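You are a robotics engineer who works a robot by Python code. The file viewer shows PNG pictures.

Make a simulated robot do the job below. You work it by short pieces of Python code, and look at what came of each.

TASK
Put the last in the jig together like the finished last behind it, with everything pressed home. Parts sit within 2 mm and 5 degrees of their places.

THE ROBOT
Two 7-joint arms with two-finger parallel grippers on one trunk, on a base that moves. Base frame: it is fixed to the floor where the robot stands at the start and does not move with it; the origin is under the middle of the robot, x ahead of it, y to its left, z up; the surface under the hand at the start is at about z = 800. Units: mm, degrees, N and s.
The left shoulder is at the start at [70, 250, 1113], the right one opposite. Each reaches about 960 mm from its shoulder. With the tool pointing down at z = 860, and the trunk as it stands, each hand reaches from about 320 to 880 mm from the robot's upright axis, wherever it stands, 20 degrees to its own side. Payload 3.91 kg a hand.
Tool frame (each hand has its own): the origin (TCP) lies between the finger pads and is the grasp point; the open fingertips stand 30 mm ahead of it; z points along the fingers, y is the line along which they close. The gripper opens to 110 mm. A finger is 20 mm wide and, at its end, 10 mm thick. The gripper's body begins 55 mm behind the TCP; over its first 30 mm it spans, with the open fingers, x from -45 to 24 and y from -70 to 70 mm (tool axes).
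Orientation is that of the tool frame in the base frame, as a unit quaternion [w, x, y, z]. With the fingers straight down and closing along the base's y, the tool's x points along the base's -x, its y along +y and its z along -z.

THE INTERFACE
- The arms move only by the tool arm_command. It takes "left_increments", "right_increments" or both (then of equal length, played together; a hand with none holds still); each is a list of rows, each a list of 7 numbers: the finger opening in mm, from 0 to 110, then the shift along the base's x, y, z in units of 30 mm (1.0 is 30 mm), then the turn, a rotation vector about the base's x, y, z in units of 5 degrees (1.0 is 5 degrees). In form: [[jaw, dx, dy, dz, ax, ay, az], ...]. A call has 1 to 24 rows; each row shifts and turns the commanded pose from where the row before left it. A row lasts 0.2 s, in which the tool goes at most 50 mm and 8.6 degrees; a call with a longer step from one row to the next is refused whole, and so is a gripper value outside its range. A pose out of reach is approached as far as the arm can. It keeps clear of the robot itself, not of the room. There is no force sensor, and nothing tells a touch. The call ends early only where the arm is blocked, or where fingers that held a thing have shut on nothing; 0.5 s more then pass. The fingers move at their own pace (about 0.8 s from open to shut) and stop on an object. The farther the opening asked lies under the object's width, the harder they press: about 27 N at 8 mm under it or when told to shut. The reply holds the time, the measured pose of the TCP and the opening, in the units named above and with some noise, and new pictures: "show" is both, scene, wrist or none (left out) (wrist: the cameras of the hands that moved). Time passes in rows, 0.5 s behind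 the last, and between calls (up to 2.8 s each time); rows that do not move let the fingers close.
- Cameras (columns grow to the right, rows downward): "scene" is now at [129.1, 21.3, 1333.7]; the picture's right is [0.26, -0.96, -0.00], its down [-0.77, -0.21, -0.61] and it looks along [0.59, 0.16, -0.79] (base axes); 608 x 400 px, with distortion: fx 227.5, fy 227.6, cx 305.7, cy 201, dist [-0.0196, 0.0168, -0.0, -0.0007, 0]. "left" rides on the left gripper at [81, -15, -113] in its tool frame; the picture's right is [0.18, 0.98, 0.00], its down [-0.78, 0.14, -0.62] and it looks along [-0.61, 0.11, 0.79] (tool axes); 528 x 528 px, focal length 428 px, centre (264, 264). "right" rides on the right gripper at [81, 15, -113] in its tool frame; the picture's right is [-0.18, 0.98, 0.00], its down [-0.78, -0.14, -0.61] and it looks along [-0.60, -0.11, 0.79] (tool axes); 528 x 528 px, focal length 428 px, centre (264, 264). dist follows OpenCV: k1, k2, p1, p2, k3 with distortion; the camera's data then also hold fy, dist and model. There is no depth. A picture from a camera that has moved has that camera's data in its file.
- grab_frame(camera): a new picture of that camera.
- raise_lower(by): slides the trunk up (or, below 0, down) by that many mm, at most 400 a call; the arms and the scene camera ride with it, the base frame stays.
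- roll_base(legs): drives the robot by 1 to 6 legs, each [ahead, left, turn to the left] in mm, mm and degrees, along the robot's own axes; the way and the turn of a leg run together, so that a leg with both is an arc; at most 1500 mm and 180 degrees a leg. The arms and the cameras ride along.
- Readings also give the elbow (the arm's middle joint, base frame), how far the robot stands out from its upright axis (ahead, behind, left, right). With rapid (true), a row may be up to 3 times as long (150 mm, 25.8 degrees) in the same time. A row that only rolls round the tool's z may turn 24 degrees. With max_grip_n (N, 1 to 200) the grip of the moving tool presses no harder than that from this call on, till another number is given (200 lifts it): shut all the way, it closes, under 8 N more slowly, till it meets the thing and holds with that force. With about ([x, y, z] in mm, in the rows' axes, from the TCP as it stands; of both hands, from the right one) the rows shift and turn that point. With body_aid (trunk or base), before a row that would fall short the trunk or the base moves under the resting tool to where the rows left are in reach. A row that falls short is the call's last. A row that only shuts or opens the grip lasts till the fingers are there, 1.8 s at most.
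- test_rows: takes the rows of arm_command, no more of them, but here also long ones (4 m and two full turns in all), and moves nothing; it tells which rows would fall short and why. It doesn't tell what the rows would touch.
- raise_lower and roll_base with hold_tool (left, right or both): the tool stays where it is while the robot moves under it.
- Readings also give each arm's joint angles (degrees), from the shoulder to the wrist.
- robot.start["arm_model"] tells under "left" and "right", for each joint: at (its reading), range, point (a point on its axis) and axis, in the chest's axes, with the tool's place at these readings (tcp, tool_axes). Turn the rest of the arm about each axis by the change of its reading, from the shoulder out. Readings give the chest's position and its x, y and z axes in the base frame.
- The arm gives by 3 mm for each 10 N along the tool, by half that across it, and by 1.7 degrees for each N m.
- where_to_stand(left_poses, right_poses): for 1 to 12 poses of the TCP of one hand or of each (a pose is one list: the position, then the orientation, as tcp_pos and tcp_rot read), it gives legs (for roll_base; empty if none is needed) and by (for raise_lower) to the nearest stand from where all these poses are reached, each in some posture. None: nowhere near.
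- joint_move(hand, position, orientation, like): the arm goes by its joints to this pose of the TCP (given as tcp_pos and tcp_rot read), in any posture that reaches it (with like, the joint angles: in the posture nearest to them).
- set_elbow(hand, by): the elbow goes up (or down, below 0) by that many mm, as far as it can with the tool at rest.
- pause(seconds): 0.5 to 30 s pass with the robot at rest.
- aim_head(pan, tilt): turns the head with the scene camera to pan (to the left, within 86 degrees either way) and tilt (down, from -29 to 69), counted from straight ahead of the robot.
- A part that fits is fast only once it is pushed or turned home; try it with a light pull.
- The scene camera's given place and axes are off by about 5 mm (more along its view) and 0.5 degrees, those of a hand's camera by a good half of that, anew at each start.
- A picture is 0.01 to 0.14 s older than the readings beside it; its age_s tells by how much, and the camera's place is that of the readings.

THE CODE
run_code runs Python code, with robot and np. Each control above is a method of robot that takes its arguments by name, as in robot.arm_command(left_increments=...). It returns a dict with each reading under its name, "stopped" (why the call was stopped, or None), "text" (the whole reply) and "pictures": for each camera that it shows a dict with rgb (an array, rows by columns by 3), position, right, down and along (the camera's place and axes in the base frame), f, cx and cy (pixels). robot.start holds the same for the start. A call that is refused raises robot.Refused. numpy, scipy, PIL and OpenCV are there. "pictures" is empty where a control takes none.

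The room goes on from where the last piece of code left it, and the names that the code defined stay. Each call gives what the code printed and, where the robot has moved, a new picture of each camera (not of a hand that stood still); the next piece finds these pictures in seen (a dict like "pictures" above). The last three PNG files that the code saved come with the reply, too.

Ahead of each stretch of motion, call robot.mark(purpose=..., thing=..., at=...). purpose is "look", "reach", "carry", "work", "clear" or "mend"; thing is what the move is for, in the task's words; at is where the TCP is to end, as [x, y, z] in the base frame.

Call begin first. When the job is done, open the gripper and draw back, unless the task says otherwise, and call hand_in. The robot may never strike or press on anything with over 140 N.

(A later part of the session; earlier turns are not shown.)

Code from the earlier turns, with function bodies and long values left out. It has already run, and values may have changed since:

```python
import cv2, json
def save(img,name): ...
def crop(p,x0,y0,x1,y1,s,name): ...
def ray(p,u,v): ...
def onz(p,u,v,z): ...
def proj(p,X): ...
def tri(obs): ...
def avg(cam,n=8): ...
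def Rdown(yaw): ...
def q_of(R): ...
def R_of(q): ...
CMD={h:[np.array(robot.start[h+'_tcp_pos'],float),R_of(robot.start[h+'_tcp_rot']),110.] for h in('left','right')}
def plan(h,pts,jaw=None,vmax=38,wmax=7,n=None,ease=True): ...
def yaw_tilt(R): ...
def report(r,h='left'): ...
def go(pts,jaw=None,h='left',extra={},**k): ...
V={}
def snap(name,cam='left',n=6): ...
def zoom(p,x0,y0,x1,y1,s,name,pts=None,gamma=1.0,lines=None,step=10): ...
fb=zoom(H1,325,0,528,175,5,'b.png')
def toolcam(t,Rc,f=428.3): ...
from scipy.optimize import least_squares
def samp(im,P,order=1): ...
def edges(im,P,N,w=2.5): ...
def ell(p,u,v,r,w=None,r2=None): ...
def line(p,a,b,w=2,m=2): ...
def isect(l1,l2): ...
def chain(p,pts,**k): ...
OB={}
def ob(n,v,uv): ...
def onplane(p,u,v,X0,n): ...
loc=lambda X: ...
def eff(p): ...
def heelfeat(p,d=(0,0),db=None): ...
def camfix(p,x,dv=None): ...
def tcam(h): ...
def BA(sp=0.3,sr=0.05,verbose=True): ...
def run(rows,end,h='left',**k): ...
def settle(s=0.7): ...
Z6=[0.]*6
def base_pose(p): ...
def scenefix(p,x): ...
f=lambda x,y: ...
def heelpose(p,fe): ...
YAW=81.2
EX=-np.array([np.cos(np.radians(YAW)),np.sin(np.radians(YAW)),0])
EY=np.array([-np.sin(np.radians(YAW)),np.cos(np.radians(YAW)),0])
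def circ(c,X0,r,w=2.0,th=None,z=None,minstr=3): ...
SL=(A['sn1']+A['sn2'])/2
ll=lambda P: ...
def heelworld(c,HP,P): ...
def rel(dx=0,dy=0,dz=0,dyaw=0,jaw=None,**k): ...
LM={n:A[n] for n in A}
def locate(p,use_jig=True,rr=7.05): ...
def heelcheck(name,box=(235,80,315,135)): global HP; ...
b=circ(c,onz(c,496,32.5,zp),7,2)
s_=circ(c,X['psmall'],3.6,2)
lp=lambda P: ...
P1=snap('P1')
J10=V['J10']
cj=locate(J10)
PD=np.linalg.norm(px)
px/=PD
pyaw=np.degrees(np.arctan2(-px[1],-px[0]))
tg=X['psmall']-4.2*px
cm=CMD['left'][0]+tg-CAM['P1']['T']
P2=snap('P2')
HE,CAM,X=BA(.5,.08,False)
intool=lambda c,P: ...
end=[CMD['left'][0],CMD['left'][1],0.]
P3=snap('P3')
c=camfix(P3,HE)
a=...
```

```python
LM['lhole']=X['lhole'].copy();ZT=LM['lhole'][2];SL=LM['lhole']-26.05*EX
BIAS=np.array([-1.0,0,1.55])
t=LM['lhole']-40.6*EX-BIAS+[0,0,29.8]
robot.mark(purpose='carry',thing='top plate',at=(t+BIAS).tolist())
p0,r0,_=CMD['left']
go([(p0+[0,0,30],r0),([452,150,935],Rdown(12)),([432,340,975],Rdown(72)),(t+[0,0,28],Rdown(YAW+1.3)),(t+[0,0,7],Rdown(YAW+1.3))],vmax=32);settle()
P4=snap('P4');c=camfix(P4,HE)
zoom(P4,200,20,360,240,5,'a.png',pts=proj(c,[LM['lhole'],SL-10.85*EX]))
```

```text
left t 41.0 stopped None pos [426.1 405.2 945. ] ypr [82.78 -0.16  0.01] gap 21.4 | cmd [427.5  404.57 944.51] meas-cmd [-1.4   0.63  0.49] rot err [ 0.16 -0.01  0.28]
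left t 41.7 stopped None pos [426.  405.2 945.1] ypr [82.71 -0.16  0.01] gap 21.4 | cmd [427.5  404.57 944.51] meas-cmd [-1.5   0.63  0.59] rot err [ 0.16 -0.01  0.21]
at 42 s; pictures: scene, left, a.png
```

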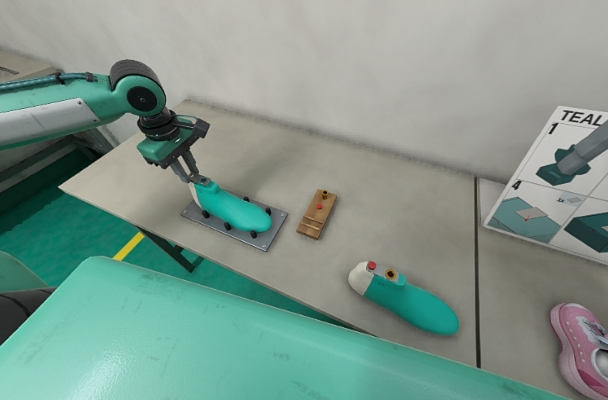

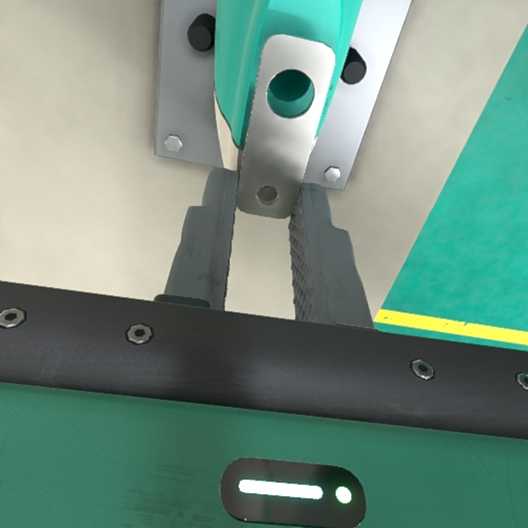

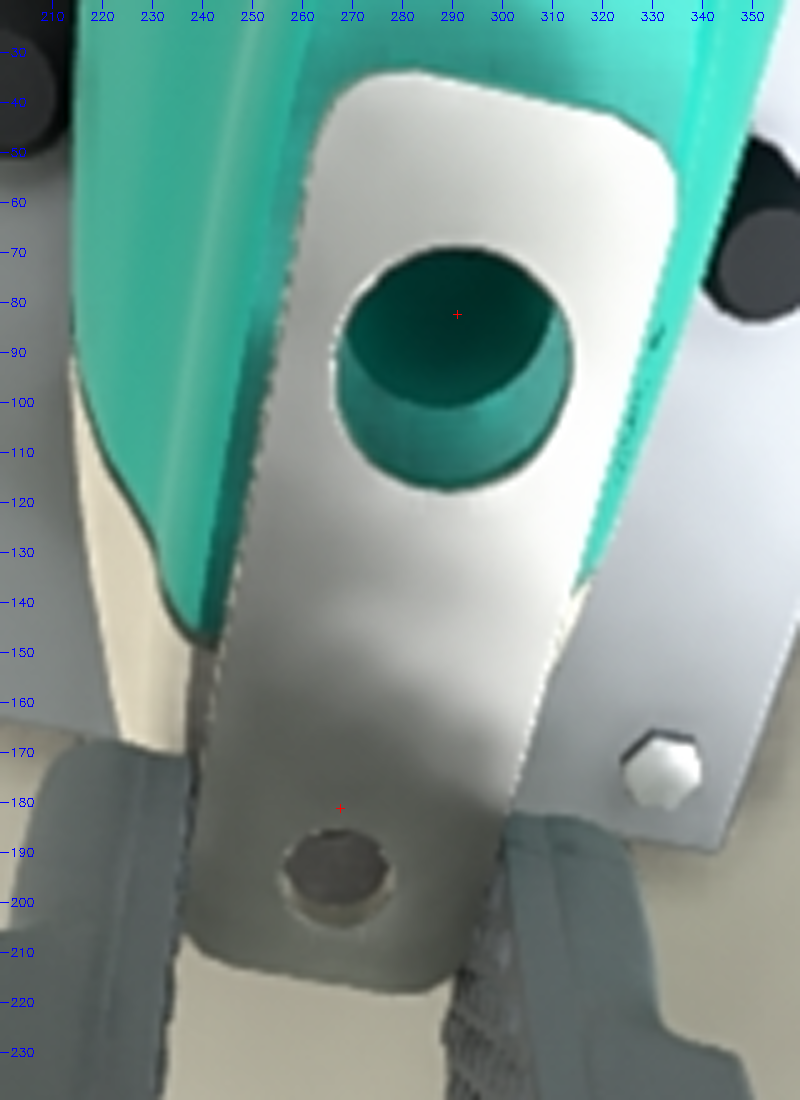

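```python
def arc(c,X0,r,th,w=4,minstr=3,ret=False):
    X0=np.array(X0,float); th=np.radians(th)
    for ww in (w,2,1.25):
        U=np.c_[np.cos(th),np.sin(th),0*th];P=proj(c,X0+r*U);Tn=proj(c,X0+r*U+.01*np.c_[-U[:,1],U[:,0],0*th])-P;N=np.c_[Tn[:,1],-Tn[:,0]];N/=np.linalg.norm(N,axis=1)[:,None]
        o,s=edges(c['rgb'],P,N,ww);ok=(s>minstr);E=np.array([onz(c,*q,X0[2]) for q in (P+o[:,None]*N)[ok]])
        so=least_squares(lambda x:np.linalg.norm(E[:,:2]-x,axis=1)-r,X0[:2],loss='cauchy',f_scale=.15);X0[:2]=so.x
    return X0
def ring(c,X0,r):
    th=np.linspace(0,2*np.pi,60);return proj(c,np.array(X0)+r*np.c_[np.cos(th),np.sin(th),0*th])
lh=arc(c,LM['lhole'],7.05,np.linspace(20,140,50));print('lhole',ll(lh))
hh=arc(c,SL-10.85*EX-0*EY,3.55,np.linspace(30,130,30),w=8,minstr=1.5);print('heel hole',ll(hh))
tc=tcam(HE)
def inhand(uv,z): return onz(tc,*uv,z)
Pb=c['T']+c['RT'].apply(inhand((290.1,94.05),25.2));Ps=c['T']+c['RT'].apply(inhand((266.93,195.2),25.1))
a=circ(c,Pb,7.4);b_=circ(c,Ps,3.8);print(a,b_);print('plate big',ll(a[0]),'small',ll(b_[0]))
k1=chain(P4,[(159,20),(156,155),(200,163)],w=3)[0];k2=chain(P4,[(326,187),(343.5,190),(405,15)],w=3)[0]
print(onz(c,*k1,X['jigFL'][2])-X['jigFL'],onz(c,*k2,X['jigNL'][2])-X['jigNL'])
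zoom(P4,225,55,335,225,6,'a.png',lines=[ring(c,lh,7.05),ring(c,hh,3.55)])
zoom(P4,245,175,290,215,16,'b.png',gamma=.7)
```

```text
lhole [26.85 -1.02  0.  ]
heel hole [-9.77 -1.72  0.  ]
(array([420.98, 365.03, 920.31]), np.float64(7.411367030889478), array([290.28,  94.29])) (array([425.97, 400.73, 920.5 ]), np.float64(4.003200263018339), array([267.5 , 195.32]))
plate big [25.37 -0.6  11.05] small [-10.67  -0.06  11.24]
[-0.05  0.97  0.  ] [ 0.76 -0.15  0.  ]
at 42 s; pictures: a.png, b.png
```

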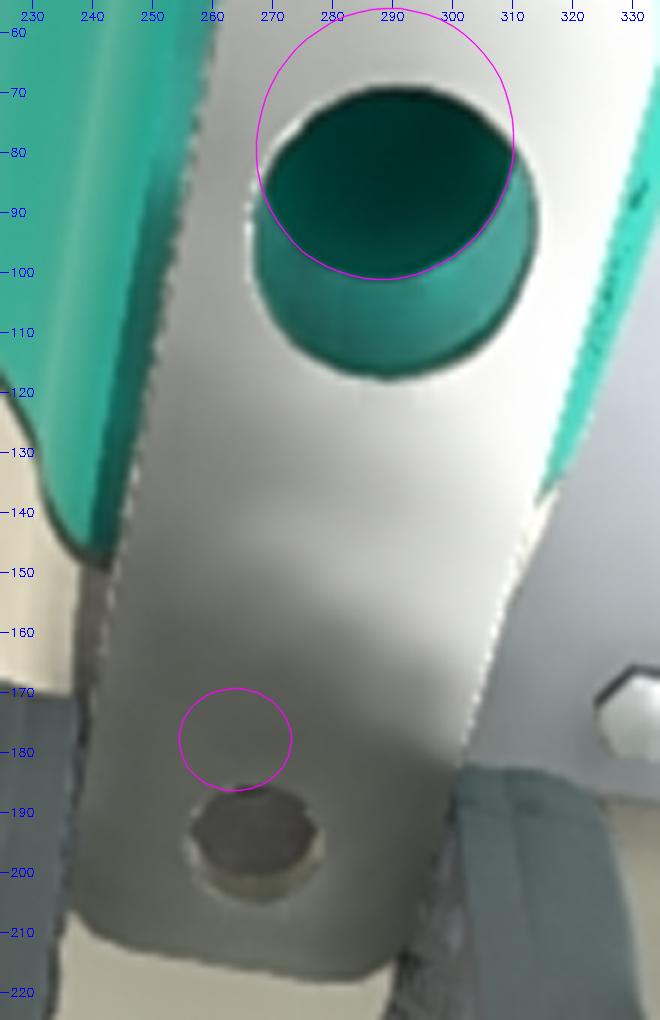

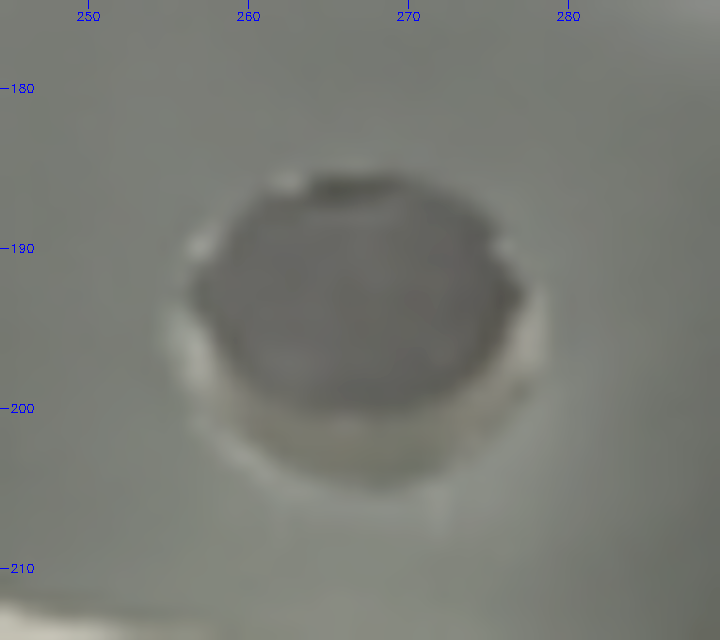

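```python
def platecheck(name,free=False):
    p=snap(name);c=camfix(p,HE)
    Pb=c['T']+c['RT'].apply(inhand((290.1,94.05),25.2));Ps=c['T']+c['RT'].apply(inhand((266.93,195.2),25.1))
    a=circ(c,Pb,7.4);print('big px',a[2],a[1],'plate big',ll(Pb),'small',ll(Ps))
    zoom(p,255,60,325,130,12,'a.png');zoom(p,245,175,290,215,16,'b.png',gamma=.7);zoom(p,200,20,360,240,5,'c.png');return c
rel(1.25,-0.7,-6,-0.5,vmax=4);settle()
c=platecheck('P5')
```

```text
left t 42.5 stopped None pos [424.7 402.7 941. ] ypr [82.3  -0.09 -0.08] gap 21.4 | cmd [428.   403.23 938.51] meas-cmd [-3.3  -0.53  2.49] rot err [ 0.08 -0.09  0.3 ]
left t 43.2 stopped None pos [424.8 402.7 941. ] ypr [82.3  -0.09 -0.08] gap 21.4 | cmd [428.   403.23 938.51] meas-cmd [-3.2  -0.53  2.49] rot err [ 0.08 -0.09  0.3 ]
big px [290.21  94.28] 7.396246369756811 plate big [27.47 -0.44  5.97] small [-8.63 -0.36  6.12]
at 43 s; pictures: scene, left, a.png, b.png, c.png
```

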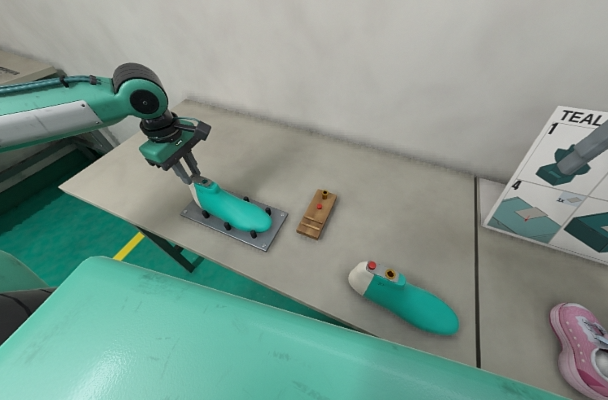

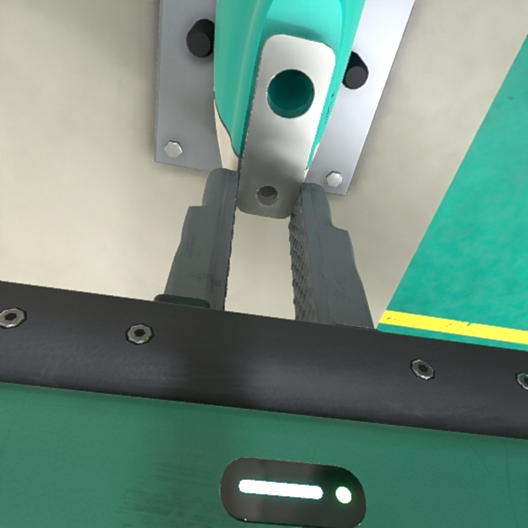

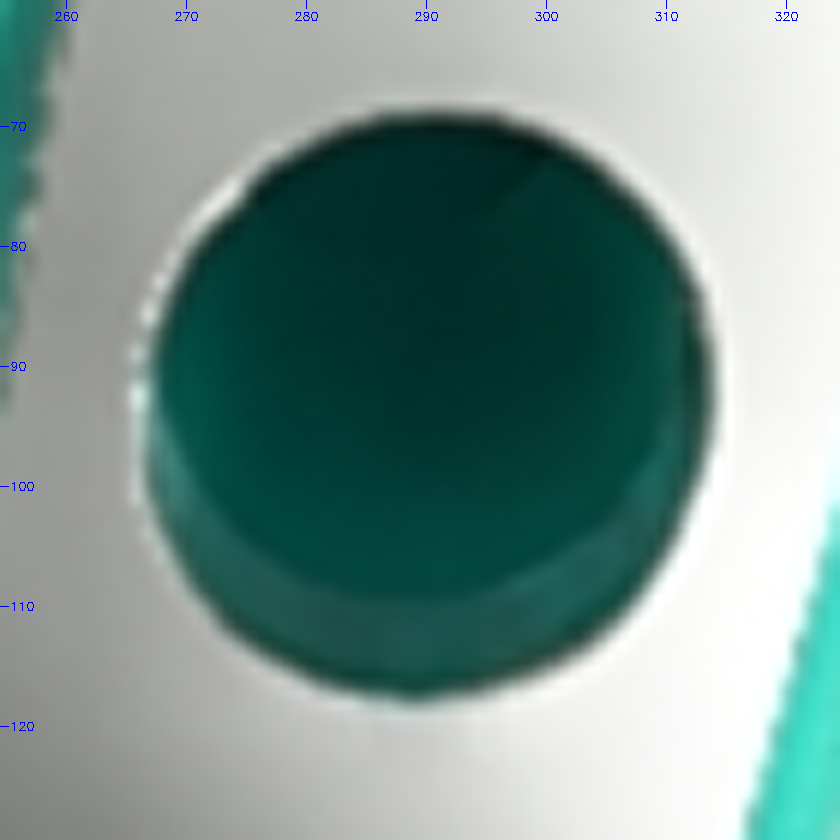

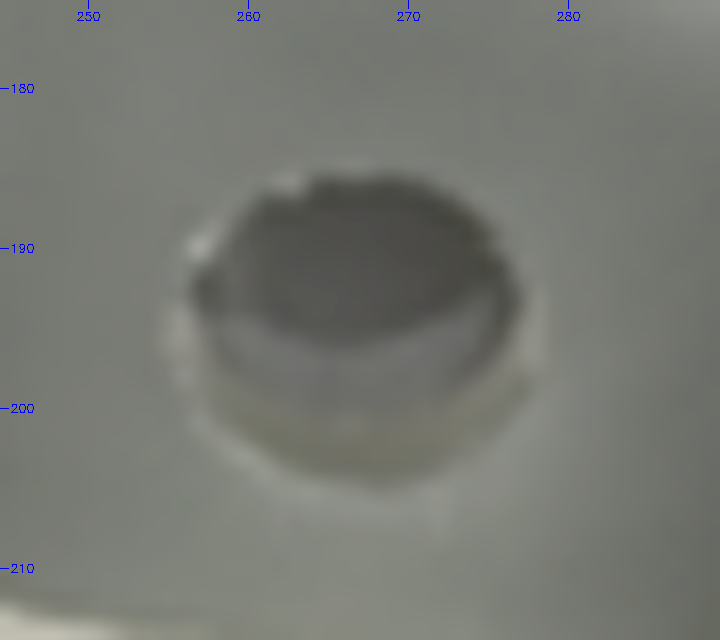

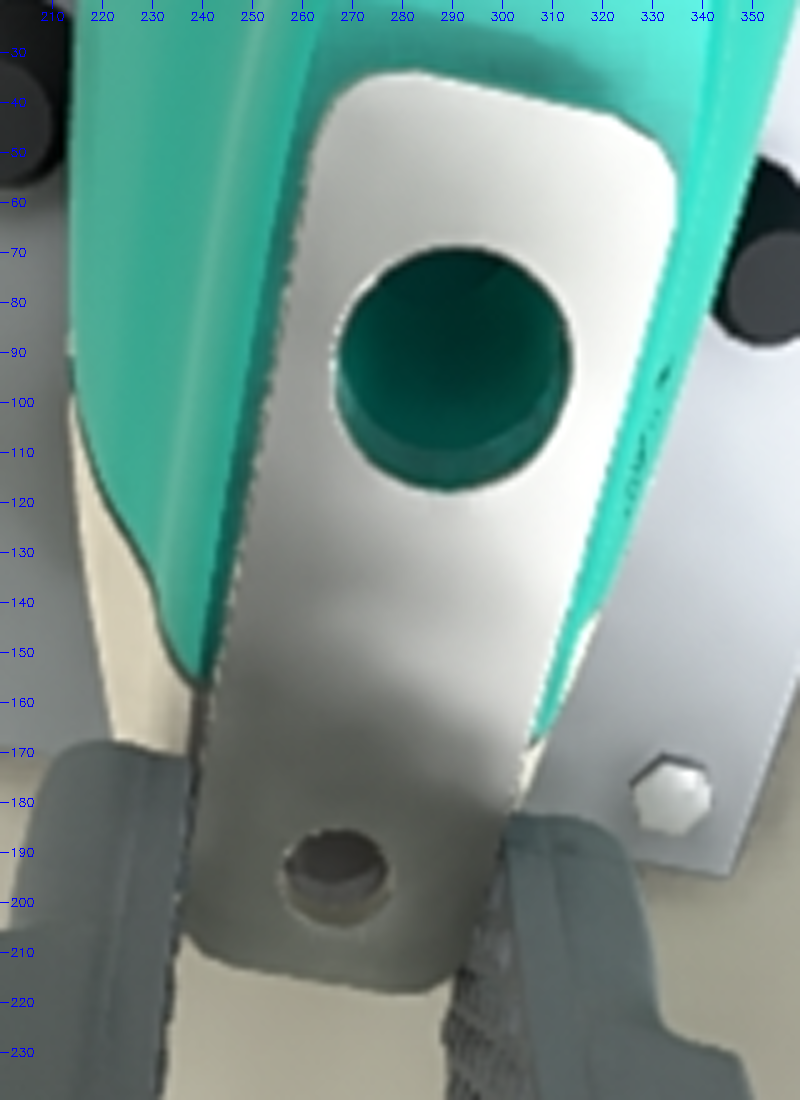

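```python
for dz in(0,1):
    lh=arc(c,SL+27.8*EX-.5*EY+[0,0,dz],7.05,np.linspace(15,145,50),w=2.5,minstr=1.5);print('lhole',ll(lh))
    hh=arc(c,SL-9*EX-.5*EY+[0,0,dz],3.55,np.linspace(40,125,30),w=2,minstr=1.5);print('heel hole',ll(hh))
zoom(V['P5'],225,55,335,225,6,'a.png',lines=[ring(c,lh,7.05),ring(c,hh,3.55)])
```

```text
lhole [27.73 -0.5   0.  ]
heel hole [-8.95 -0.67  0.  ]
lhole [28.05 -0.6   1.  ]
heel hole [-8.4  -0.77  1.  ]
at 43 s; pictures: a.png
```

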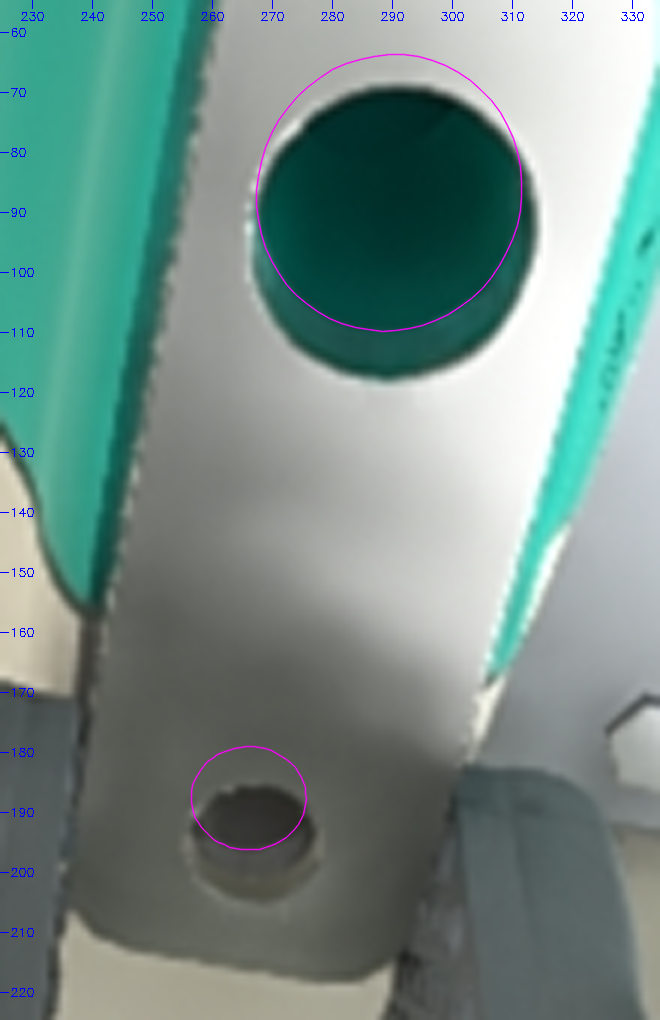

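```python
rel(0.1,-0.1,-2.2)
p=snap('P6');c=camfix(p,HE)
Pb=c['T']+c['RT'].apply(inhand((290.1,94.05),25.2));Ps=c['T']+c['RT'].apply(inhand((266.93,195.2),25.1))
lh=arc(c,np.r_[Pb[:2],ZT],7.05,np.linspace(15,145,50),w=2.5,minstr=1.5);hh=arc(c,np.r_[Ps[:2],ZT],3.55,np.linspace(40,125,30),w=2,minstr=1.5)
print(ll(Pb),ll(lh),ll(Ps),ll(hh))
zoom(p,225,55,335,225,6,'a.png')
if np.linalg.norm((Pb-lh)[:2])<.6 and np.linalg.norm((Ps-hh)[:2])<.8:
    robot.mark(purpose='clear',thing='top plate',at=(CMD['left'][0]+[0,0,35]).tolist())
    run([[27.]+Z6,[32.]+Z6],[CMD['left'][0],CMD['left'][1],32.])
    p=snap('P7');zoom(p,225,55,335,225,6,'b.png')
```

```text
left t 43.6 stopped None pos [424.7 402.4 941. ] ypr [82.3  -0.09 -0.08] gap 21.4 | cmd [428.09 403.11 936.31] meas-cmd [-3.39 -0.71  4.69] rot err [ 0.08 -0.09  0.3 ]
[27.71 -0.47  5.23] [27.98 -0.59  0.  ] [-8.39 -0.39  5.39] [-8.32 -0.78  0.  ]
left t 44.6 stopped None pos [425.9 405.  937.6] ypr [82.13  0.1   0.24] gap 32.7 | cmd [428.09 403.11 936.31] meas-cmd [-2.19  1.89  1.29] rot err [-0.06  0.25  0.13]
at 45 s; pictures: scene, left, a.png, b.png
```

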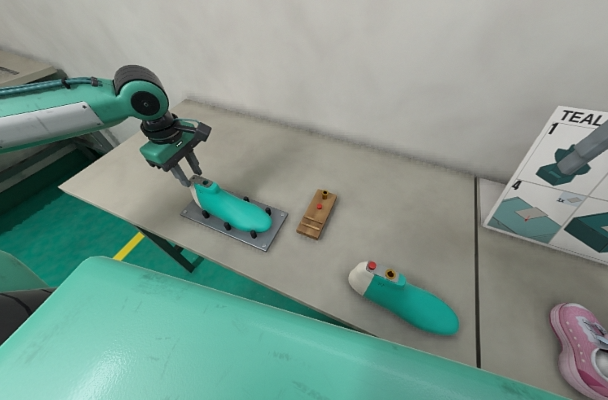

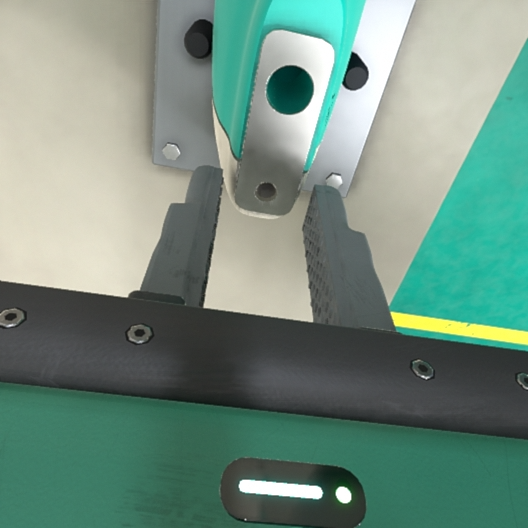

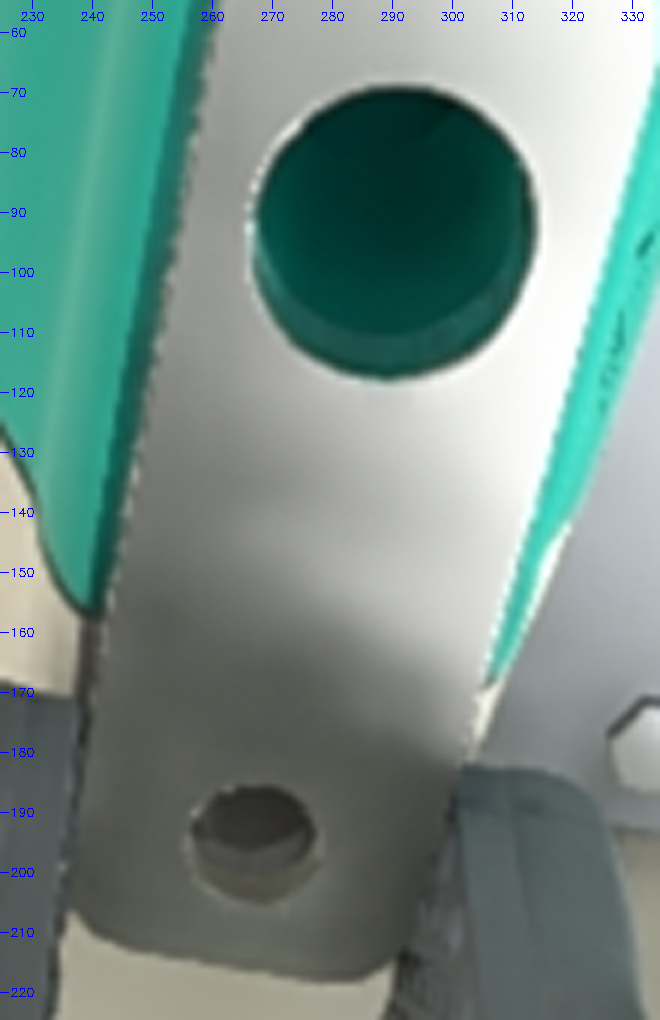

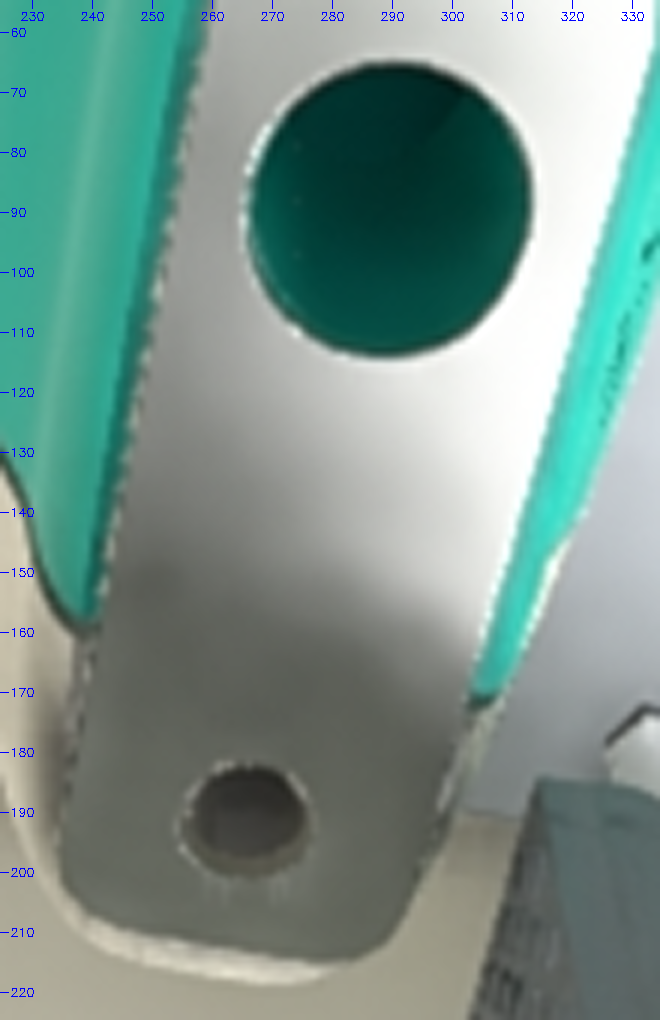

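```python
P7=V['P7'];c=camfix(P7,HE)
a=circ(c,onz(c,289.5,90,ZT+2.5),7.4);b_=circ(c,onz(c,265.5,191.3,ZT+2.5),3.8);print(a,b_,ll(a[0]),ll(b_[0]))
def ortho(c,z,O,xr=(-28,66),yr=(-20,20),s=10):
    xs=np.arange(xr[1],xr[0],-1/s);ys=np.arange(yr[0],yr[1],1/s);G=O[None,None]+xs[:,None,None]*EX+ys[None,:,None]*EY;G[...,2]=z
    uv=proj(c,G.reshape(-1,3)).reshape(len(xs),len(ys),2).astype(np.float32);return cv2.remap(c['rgb'],uv[...,0],uv[...,1],cv2.INTER_CUBIC)
o1=ortho(locate(V['J6']),ZT,SL);o3=ortho(locate(V['J10']),ZT,SL);O=a[0]-26.05*EX
o2=ortho(c,ZT,O)
im=np.ascontiguousarray(np.hstack([o1,o2,o3]))
for x in(0,26.05,58):cv2.line(im,(0,int((66-x)*10)),(1200,int((66-x)*10)),(255,0,0),1)
save(im,'a.png');zoom(P7,255,55,325,125,12,'b.png',gamma=.6);zoom(P7,245,172,290,212,16,'c.png',gamma=.7)
```

```text
(array([420.76, 362.84, 911.76]), np.float64(7.3745783699151275), array([289.49,  90.45])) (array([426.58, 398.39, 911.76]), np.float64(3.7557753327252987), array([265.51, 191.97])) [27.57 -0.71  2.5 ] [-8.46 -1.02  2.5 ]
shift [ 0.02 -0.19 -0.  ]
shift [ 0.3   0.28 -0.  ]
at 45 s; pictures: a.png, b.png, c.png
```

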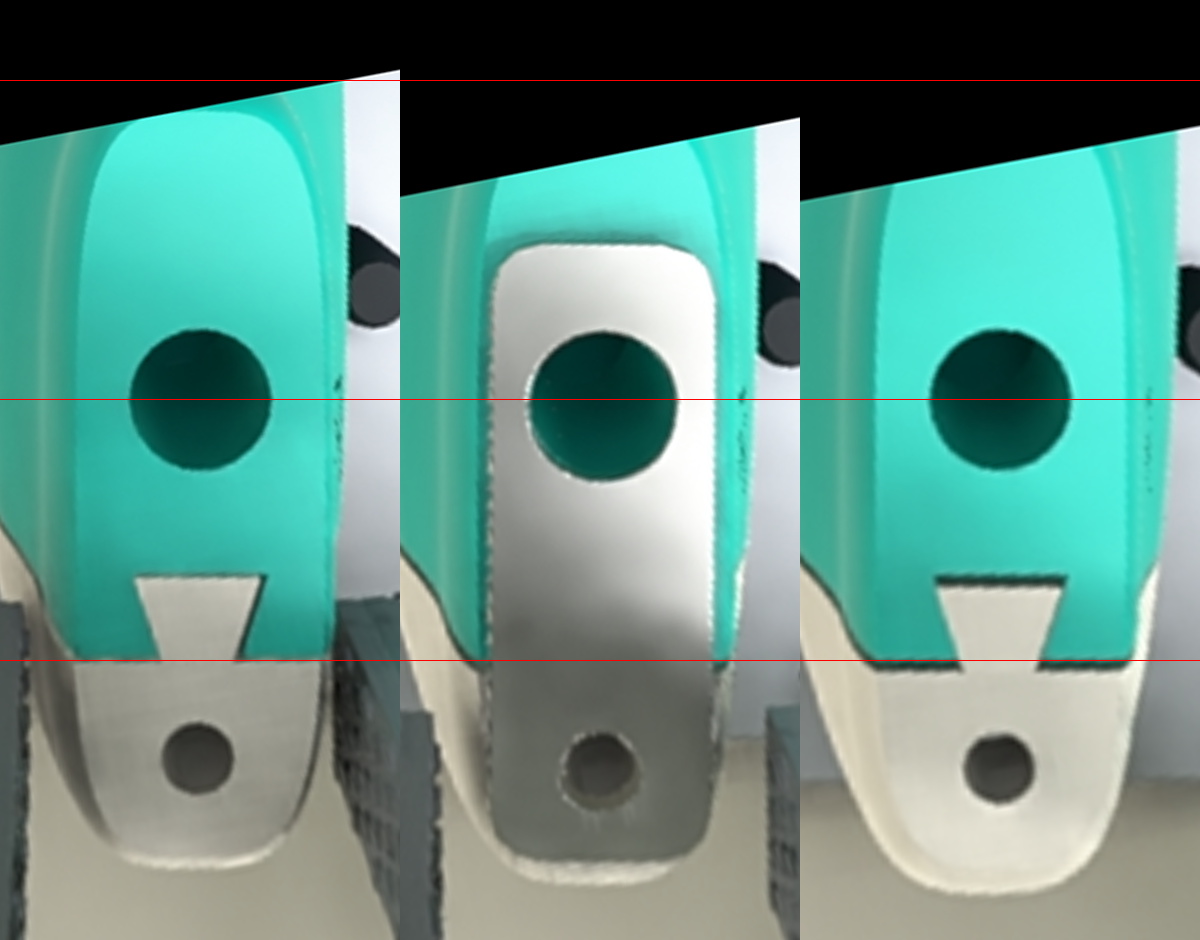

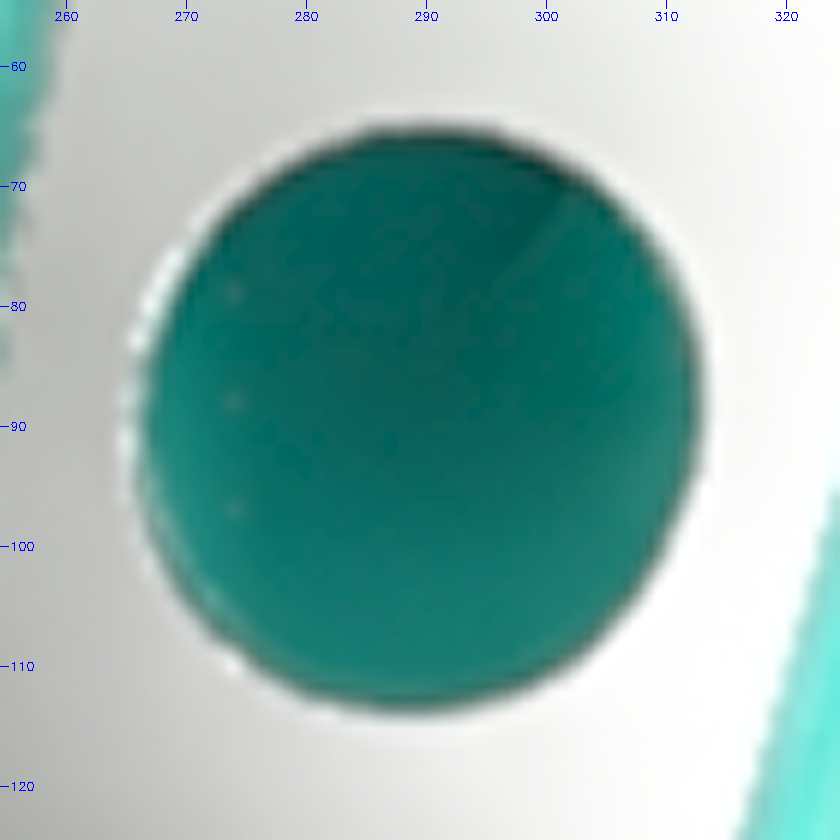

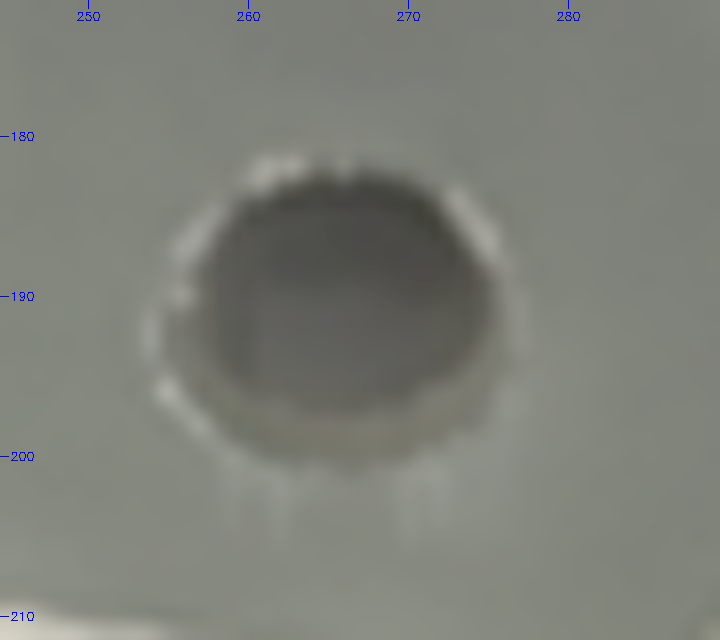

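```python
TH=X['thim'].copy()
robot.mark(purpose='reach',thing='brass thimble',at=(TH+[0,0,25]).tolist())
p0,r0,_=CMD['left'];t=TH-BIAS
pts=[(p0+[0,0,28],r0),([455,320,972],Rdown(YAW)),(t+[-8,30,95],Rdown(YAW)),(t+[0,0,48],Rdown(YAW))]
rows,end=plan('left',pts,jaw=34,vmax=34);print(robot.test_rows(left_increments=rows)['text'])
run(rows,end);settle()
T1=snap('T1');c=camfix(T1,HE)
for n,r_ in dict(thim=9.45,pin=6.8).items():
    a=circ(c,X[n],r_,4);print(a);ob(n,'T1',a[2])
zoom(T1,200,90,400,240,5,'a.png',pts=[OB[n]['T1'] for n in('thim','pin')])
```

```text
every row is in reach
left t 47.8 stopped None pos [524.4  80.4 885.3] ypr [81.56 -0.06  0.25] gap 32.7 | cmd [526.65  81.41 883.43] meas-cmd [-2.25 -1.01  1.87] rot err [0.1  0.24 0.36]
left t 48.5 stopped None pos [524.3  80.2 885.5] ypr [81.56 -0.06  0.25] gap 32.7 | cmd [526.65  81.41 883.43] meas-cmd [-2.35 -1.21  2.07] rot err [0.1  0.24 0.36]
(array([525.49,  82.  , 836.98]), np.float64(9.497275381514239), array([264.19, 179.37]))
(array([485.92,  87.63, 824.48]), np.float64(6.282411623832787), array([352.73, 180.55]))
at 49 s; pictures: scene, left, a.png
```

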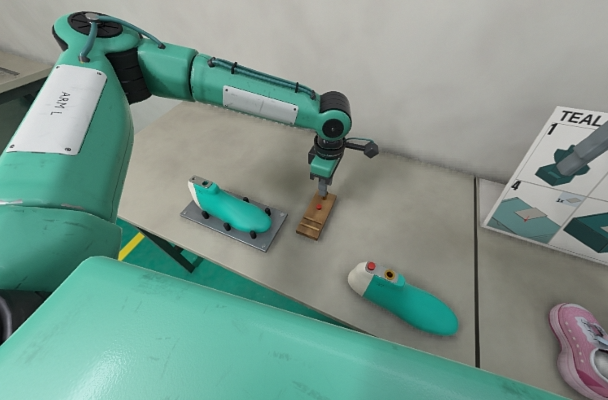

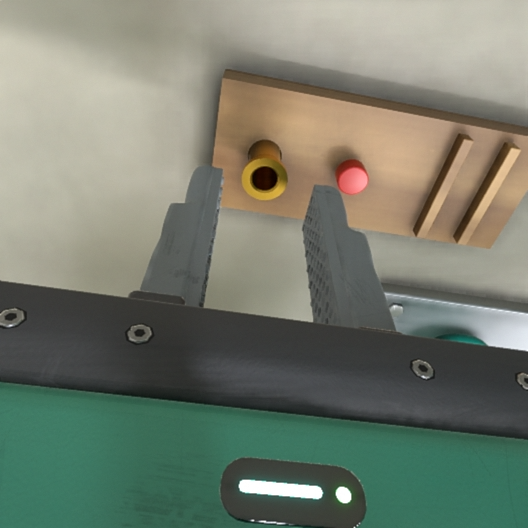

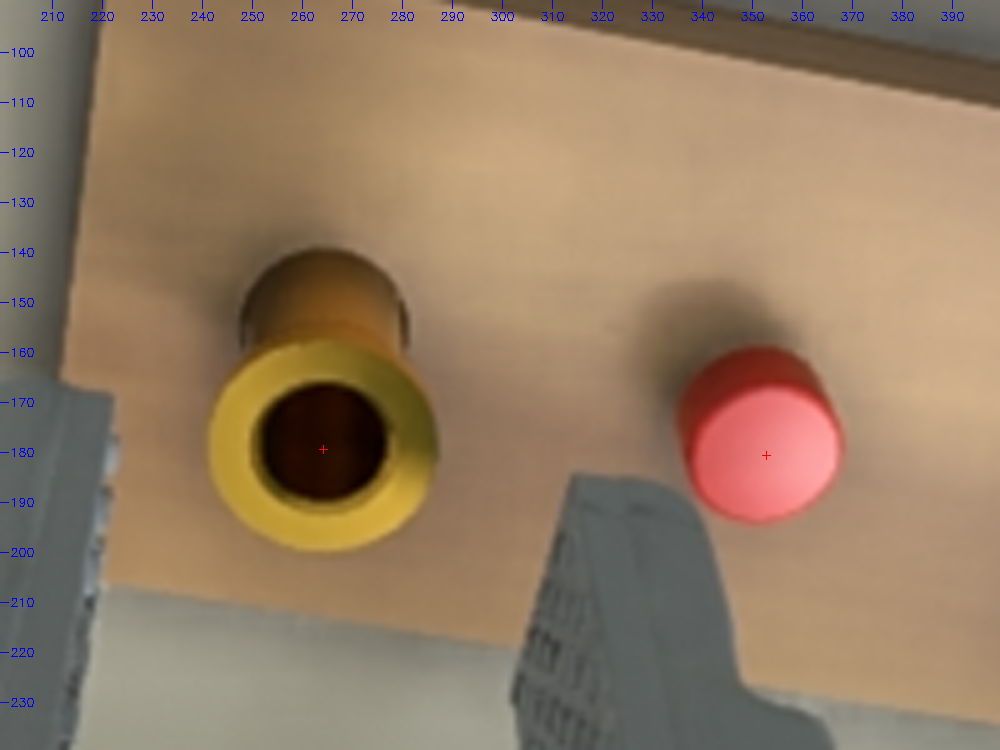

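```python
HE,CAM,X=BA(.5,.08);c=CAM['T1'];tc=tcam(HE)
print(intool(c,X['thim']))
tg=X['thim']-c['RT'].apply([0,0,25.3])
cm=CMD['left'][0]+tg-c['T']
go([(cm,CMD['left'][1])],jaw=28,vmax=12)
T2=snap('T2');c=camfix(T2,HE);a=circ(c,X['thim'],9.45,4);print(a,intool(c,a[0]))
zoom(T2,200,120,340,260,6,'a.png',lines=[ring(c,a[0],a[1]),ring(c,np.r_[a[0][:2],X['trayFL'][2]],6.75)])
```

```text
cost 17.6 handeye [-2.04  1.07  0.9   0.32 -0.13  0.01 -0.27 -0.43  0.35 -0.21] sd [0.49 0.29 1.05 0.08 0.11 0.07 0.9  0.09 0.19 0.92]
G1 [ 0.11 -0.17 -0.18 -0.02 -0.02  0.  ] rms 0.09 {}
H1 [-0.3  -0.16 -0.18 -0.04  0.07  0.02] rms 0.17 {}
H2 [ 0.03  0.09  0.23  0.04 -0.03  0.02] rms 0.11 {}
H3 [ 0.01  0.29  0.48  0.02 -0.    0.  ] rms 0.08 {}
J1 [-0.09  0.01  0.16  0.01  0.03  0.02] rms 0.22 {}
J10 [ 0.31  0.27  0.05  0.01 -0.01  0.  ] rms 0.04 {}
J2 [-0.25 -0.01 -0.14  0.01 -0.01 -0.02] rms 0.12 {}
J6 [ 0.03 -0.1  -0.04  0.   -0.    0.  ] rms 0.01 {}
L0 [ 0.03 -0.18 -0.02 -0.03 -0.    0.  ] rms 0.03 {}
P1 [-0.17  0.21 -0.19  0.01  0.    0.03] rms 0.08 {}
P2 [ 0.14 -0.13 -0.03 -0.    0.   -0.03] rms 0.11 {}
T1 [ 0.15 -0.1  -0.1   0.01  0.01 -0.03] rms 0.28 {}
hn2 [556.14 -64.77 898.45]; hd2 [552.12 -72.63 898.42]; hd1 [543.18 -63.59 898.45]; hn1 [551.13 -59.57 898.38]; hhole [560.56 -55.34 898.43]; psmall [452.46  92.54 824.03]; hb2 [552.04 -72.63 832.46]; hb1 [543.11 -63.6  832.44]; trayFL [552.84 107.86 813.95]; thim [525.63  81.54 837.25]; pin [486.08  87.62 824.68]; sn2 [428.37 389.42 909.48]; sd1 [416.39 382.7  909.54]; sn1 [420.29 390.63 909.48]; lhole [420.33 364.37 909.53]; jigNL [373.54 453.85 812.75]; jigFL [491.23 436.05 812.75]; pbig [416.86  97.98 823.7 ]; 
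[-0.85  0.02 47.91]
left t 49.9 stopped None pos [524.2  81.6 861.5] ypr [81.56 -0.14  0.34] gap 28.4 | cmd [526.69  82.31 860.83] meas-cmd [-2.49 -0.71  0.67] rot err [0.19 0.31 0.36]
(array([525.34,  82.42, 837.25]), np.float64(9.499114479508014), array([263.73, 207.73])) [-0.73 -0.08 24.67]
at 50 s; pictures: scene, left, a.png
```

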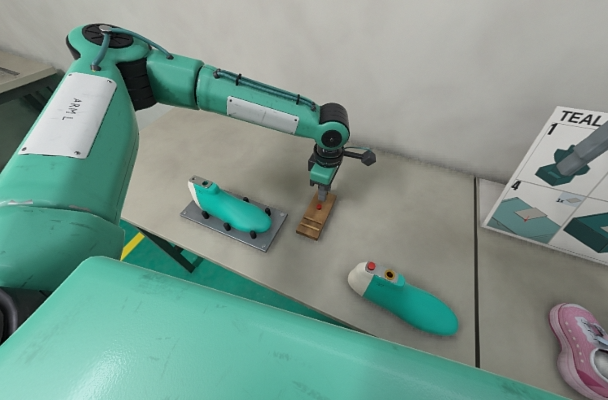

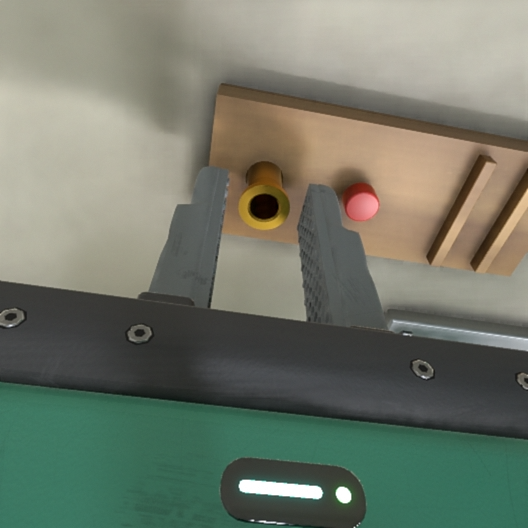

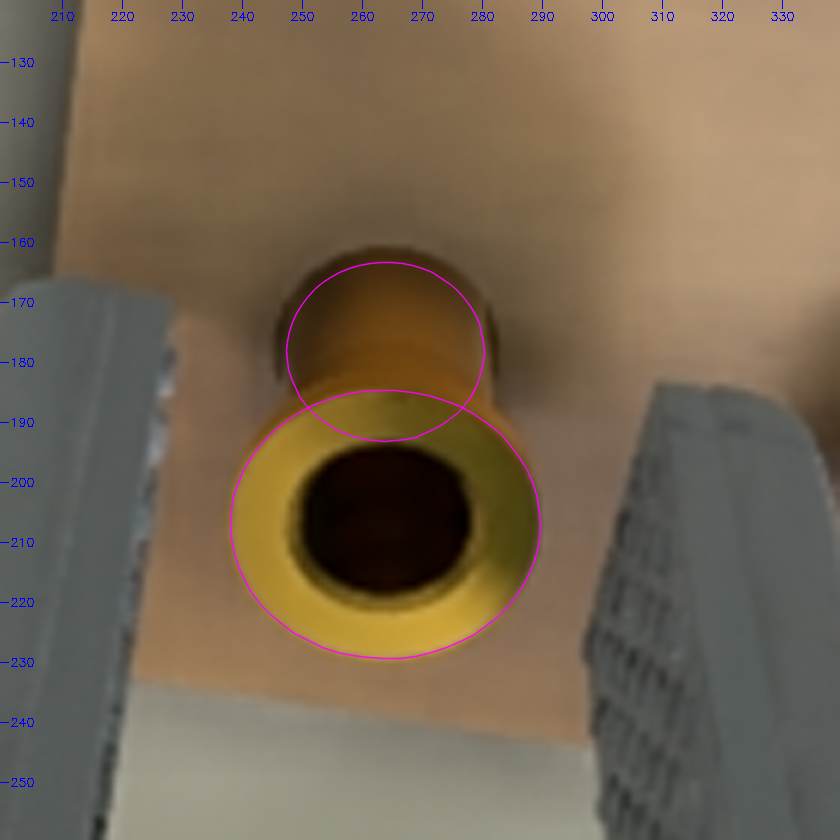

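```python
r=run([[0.]+Z6,[0.]+Z6],[CMD['left'][0],CMD['left'][1],0.])
T3=snap('T3');c=camfix(T3,HE);a=circ(c,X['thim'],9.45,4);print(a,intool(c,a[0]));TI=intool(c,a[0])
if 15<r['left_finger_gap']<21:
    t=LM['lhole']-TI[0]*EX-BIAS
    robot.mark(purpose='carry',thing='brass thimble',at=(t+[0,0,33]).tolist())
    p0,r0,_=CMD['left']
    go([(p0+[0,0,32],r0),([505,130,960],r0),(t+[8,-30,100],r0),(t+[0,0,72],r0)],vmax=28);settle()
    T4=snap('T4');c=camfix(T4,HE)
    top=c['T']+c['RT'].apply(TI);print(top)
    zoom(T4,210,90,330,250,6,'a.png',lines=[ring(c,top,9.5),ring(c,LM['lhole']+[0,0,2.5],7.4)])
    zoom(T4,225,115,305,205,11,'b.png',gamma=.7)
```

```text
left t 51.3 stopped None pos [525.3  81.8 862.5] ypr [81.49 -0.05  0.41] gap 17.9 | cmd [526.69  82.31 860.83] meas-cmd [-1.39 -0.51  1.67] rot err [0.11 0.4  0.29]
(array([525.76,  82.78, 837.25]), np.float64(9.48171829748696), array([264.25, 207.2 ])) [-0.82  0.12 25.25]
left t 55.2 stopped None pos [418.8 365.2 980.4] ypr [81.56 -0.06  0.25] gap 17.9 | cmd [421.16 363.64 979.71] meas-cmd [-2.36  1.56  0.69] rot err [0.1  0.24 0.36]
left t 55.9 stopped None pos [418.8 365.1 980.4] ypr [81.4  -0.06  0.25] gap 17.9 | cmd [421.16 363.64 979.71] meas-cmd [-2.36  1.46  0.69] rot err [0.1  0.24 0.2 ]
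[420.08 365.31 955.52]
at 56 s; pictures: scene, left, a.png, b.png
```

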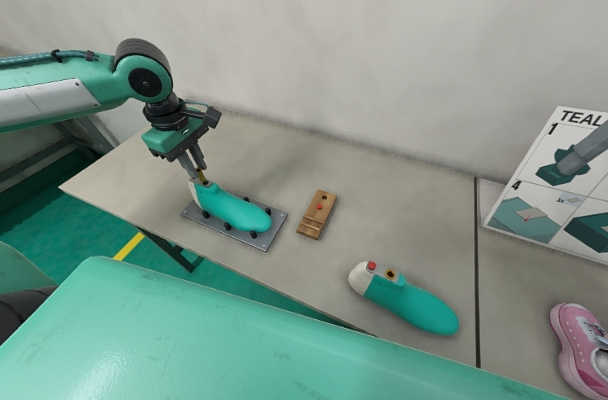

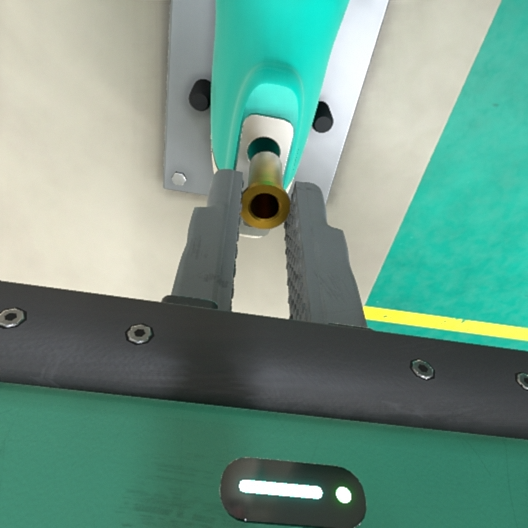

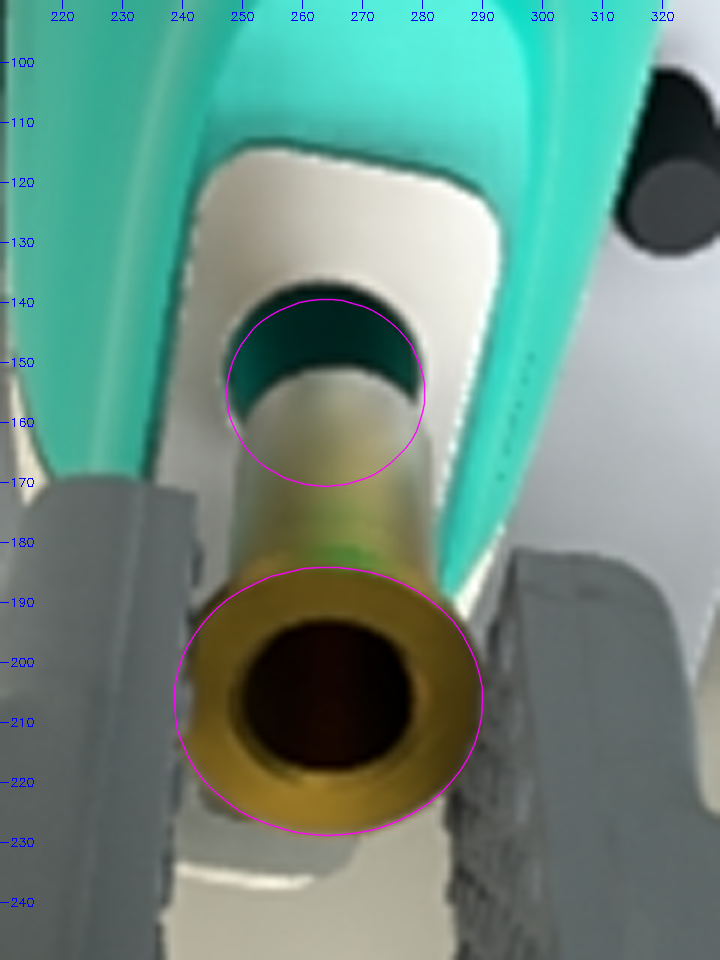

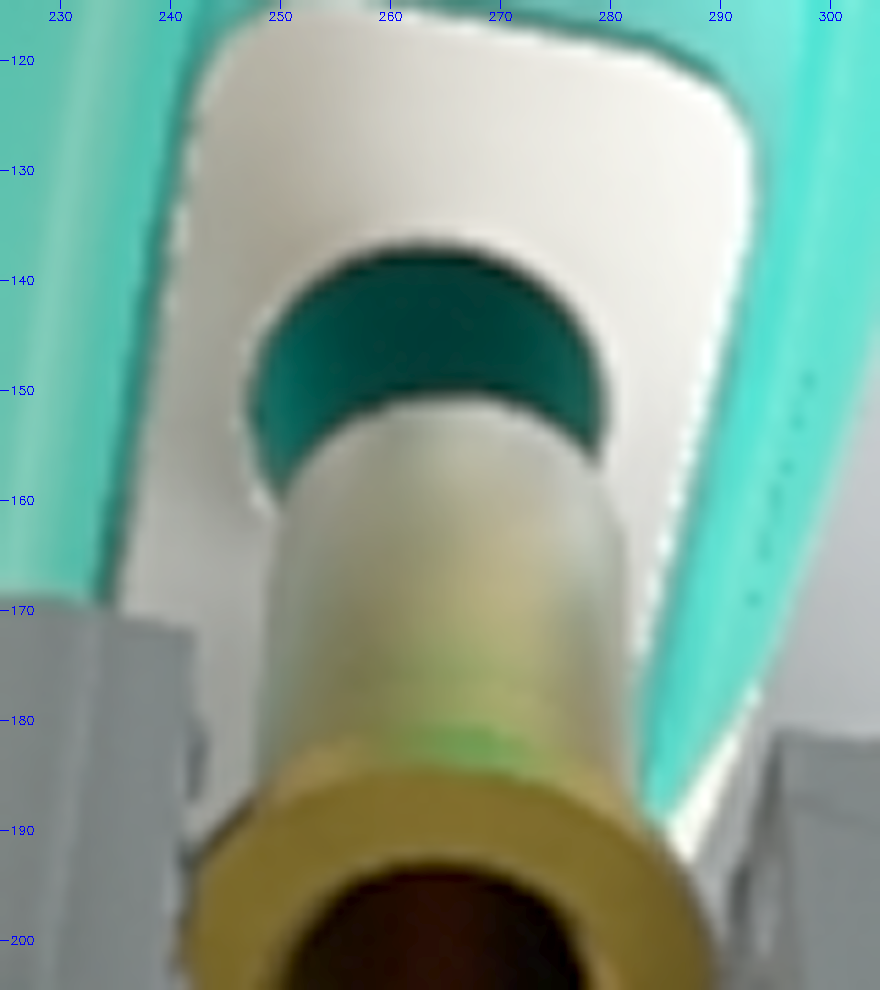

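```python
ZP=ZT+2.5
front=np.linspace(190,330,50)
ph=arc(c,LM['lhole']+[0,0,2.5],7.35,front,w=4);print('plate hole',ll(ph),'top',ll(top))
for L in(30,32,34,36):
    bt=arc(c,onz(c,265,165,top[2]-L),6.7,np.linspace(205,315,40),w=3);print(L,ll(bt))
print(circ(c,bt,6.7,th=np.linspace(195,325,40)))
print(ell(T3,264.3,205.5,14,r2=12.5)[:2],ell(T4,264.3,205.5,14,r2=12.5)[:2])
c2=camfix(T3,HE)
print(onplane(c2,221,84,onz(c2,218,94.5,X['trayFL'][2]),EX))
zoom(T4,225,115,305,235,8,'a.png',lines=[ring(c,ph,7.35),ring(c,top-[0,0,34],6.7),ring(c,top-[0,0,20],6.7)])
zoom(T3,205,75,305,235,6,'b.png')
```

```text
plate hole [27.39 -0.42  2.5 ] top [25.23  0.34 46.26]
30 [27.59  0.39 16.26]
32 [26.75  0.57 14.26]
34 [25.91  0.76 12.26]
36 [25.07  0.93 10.26]
(array([419.61, 366.03, 919.52]), np.float64(7.130199185258835), array([265.24, 166.28]))
(array([263.13, 205.94]), (25.7064151763916, 31.402551651000977)) (array([263.31, 205.96]), (25.779521942138672, 31.227949142456055))
[543.51  49.88 800.67]
at 56 s; pictures: a.png, b.png
```

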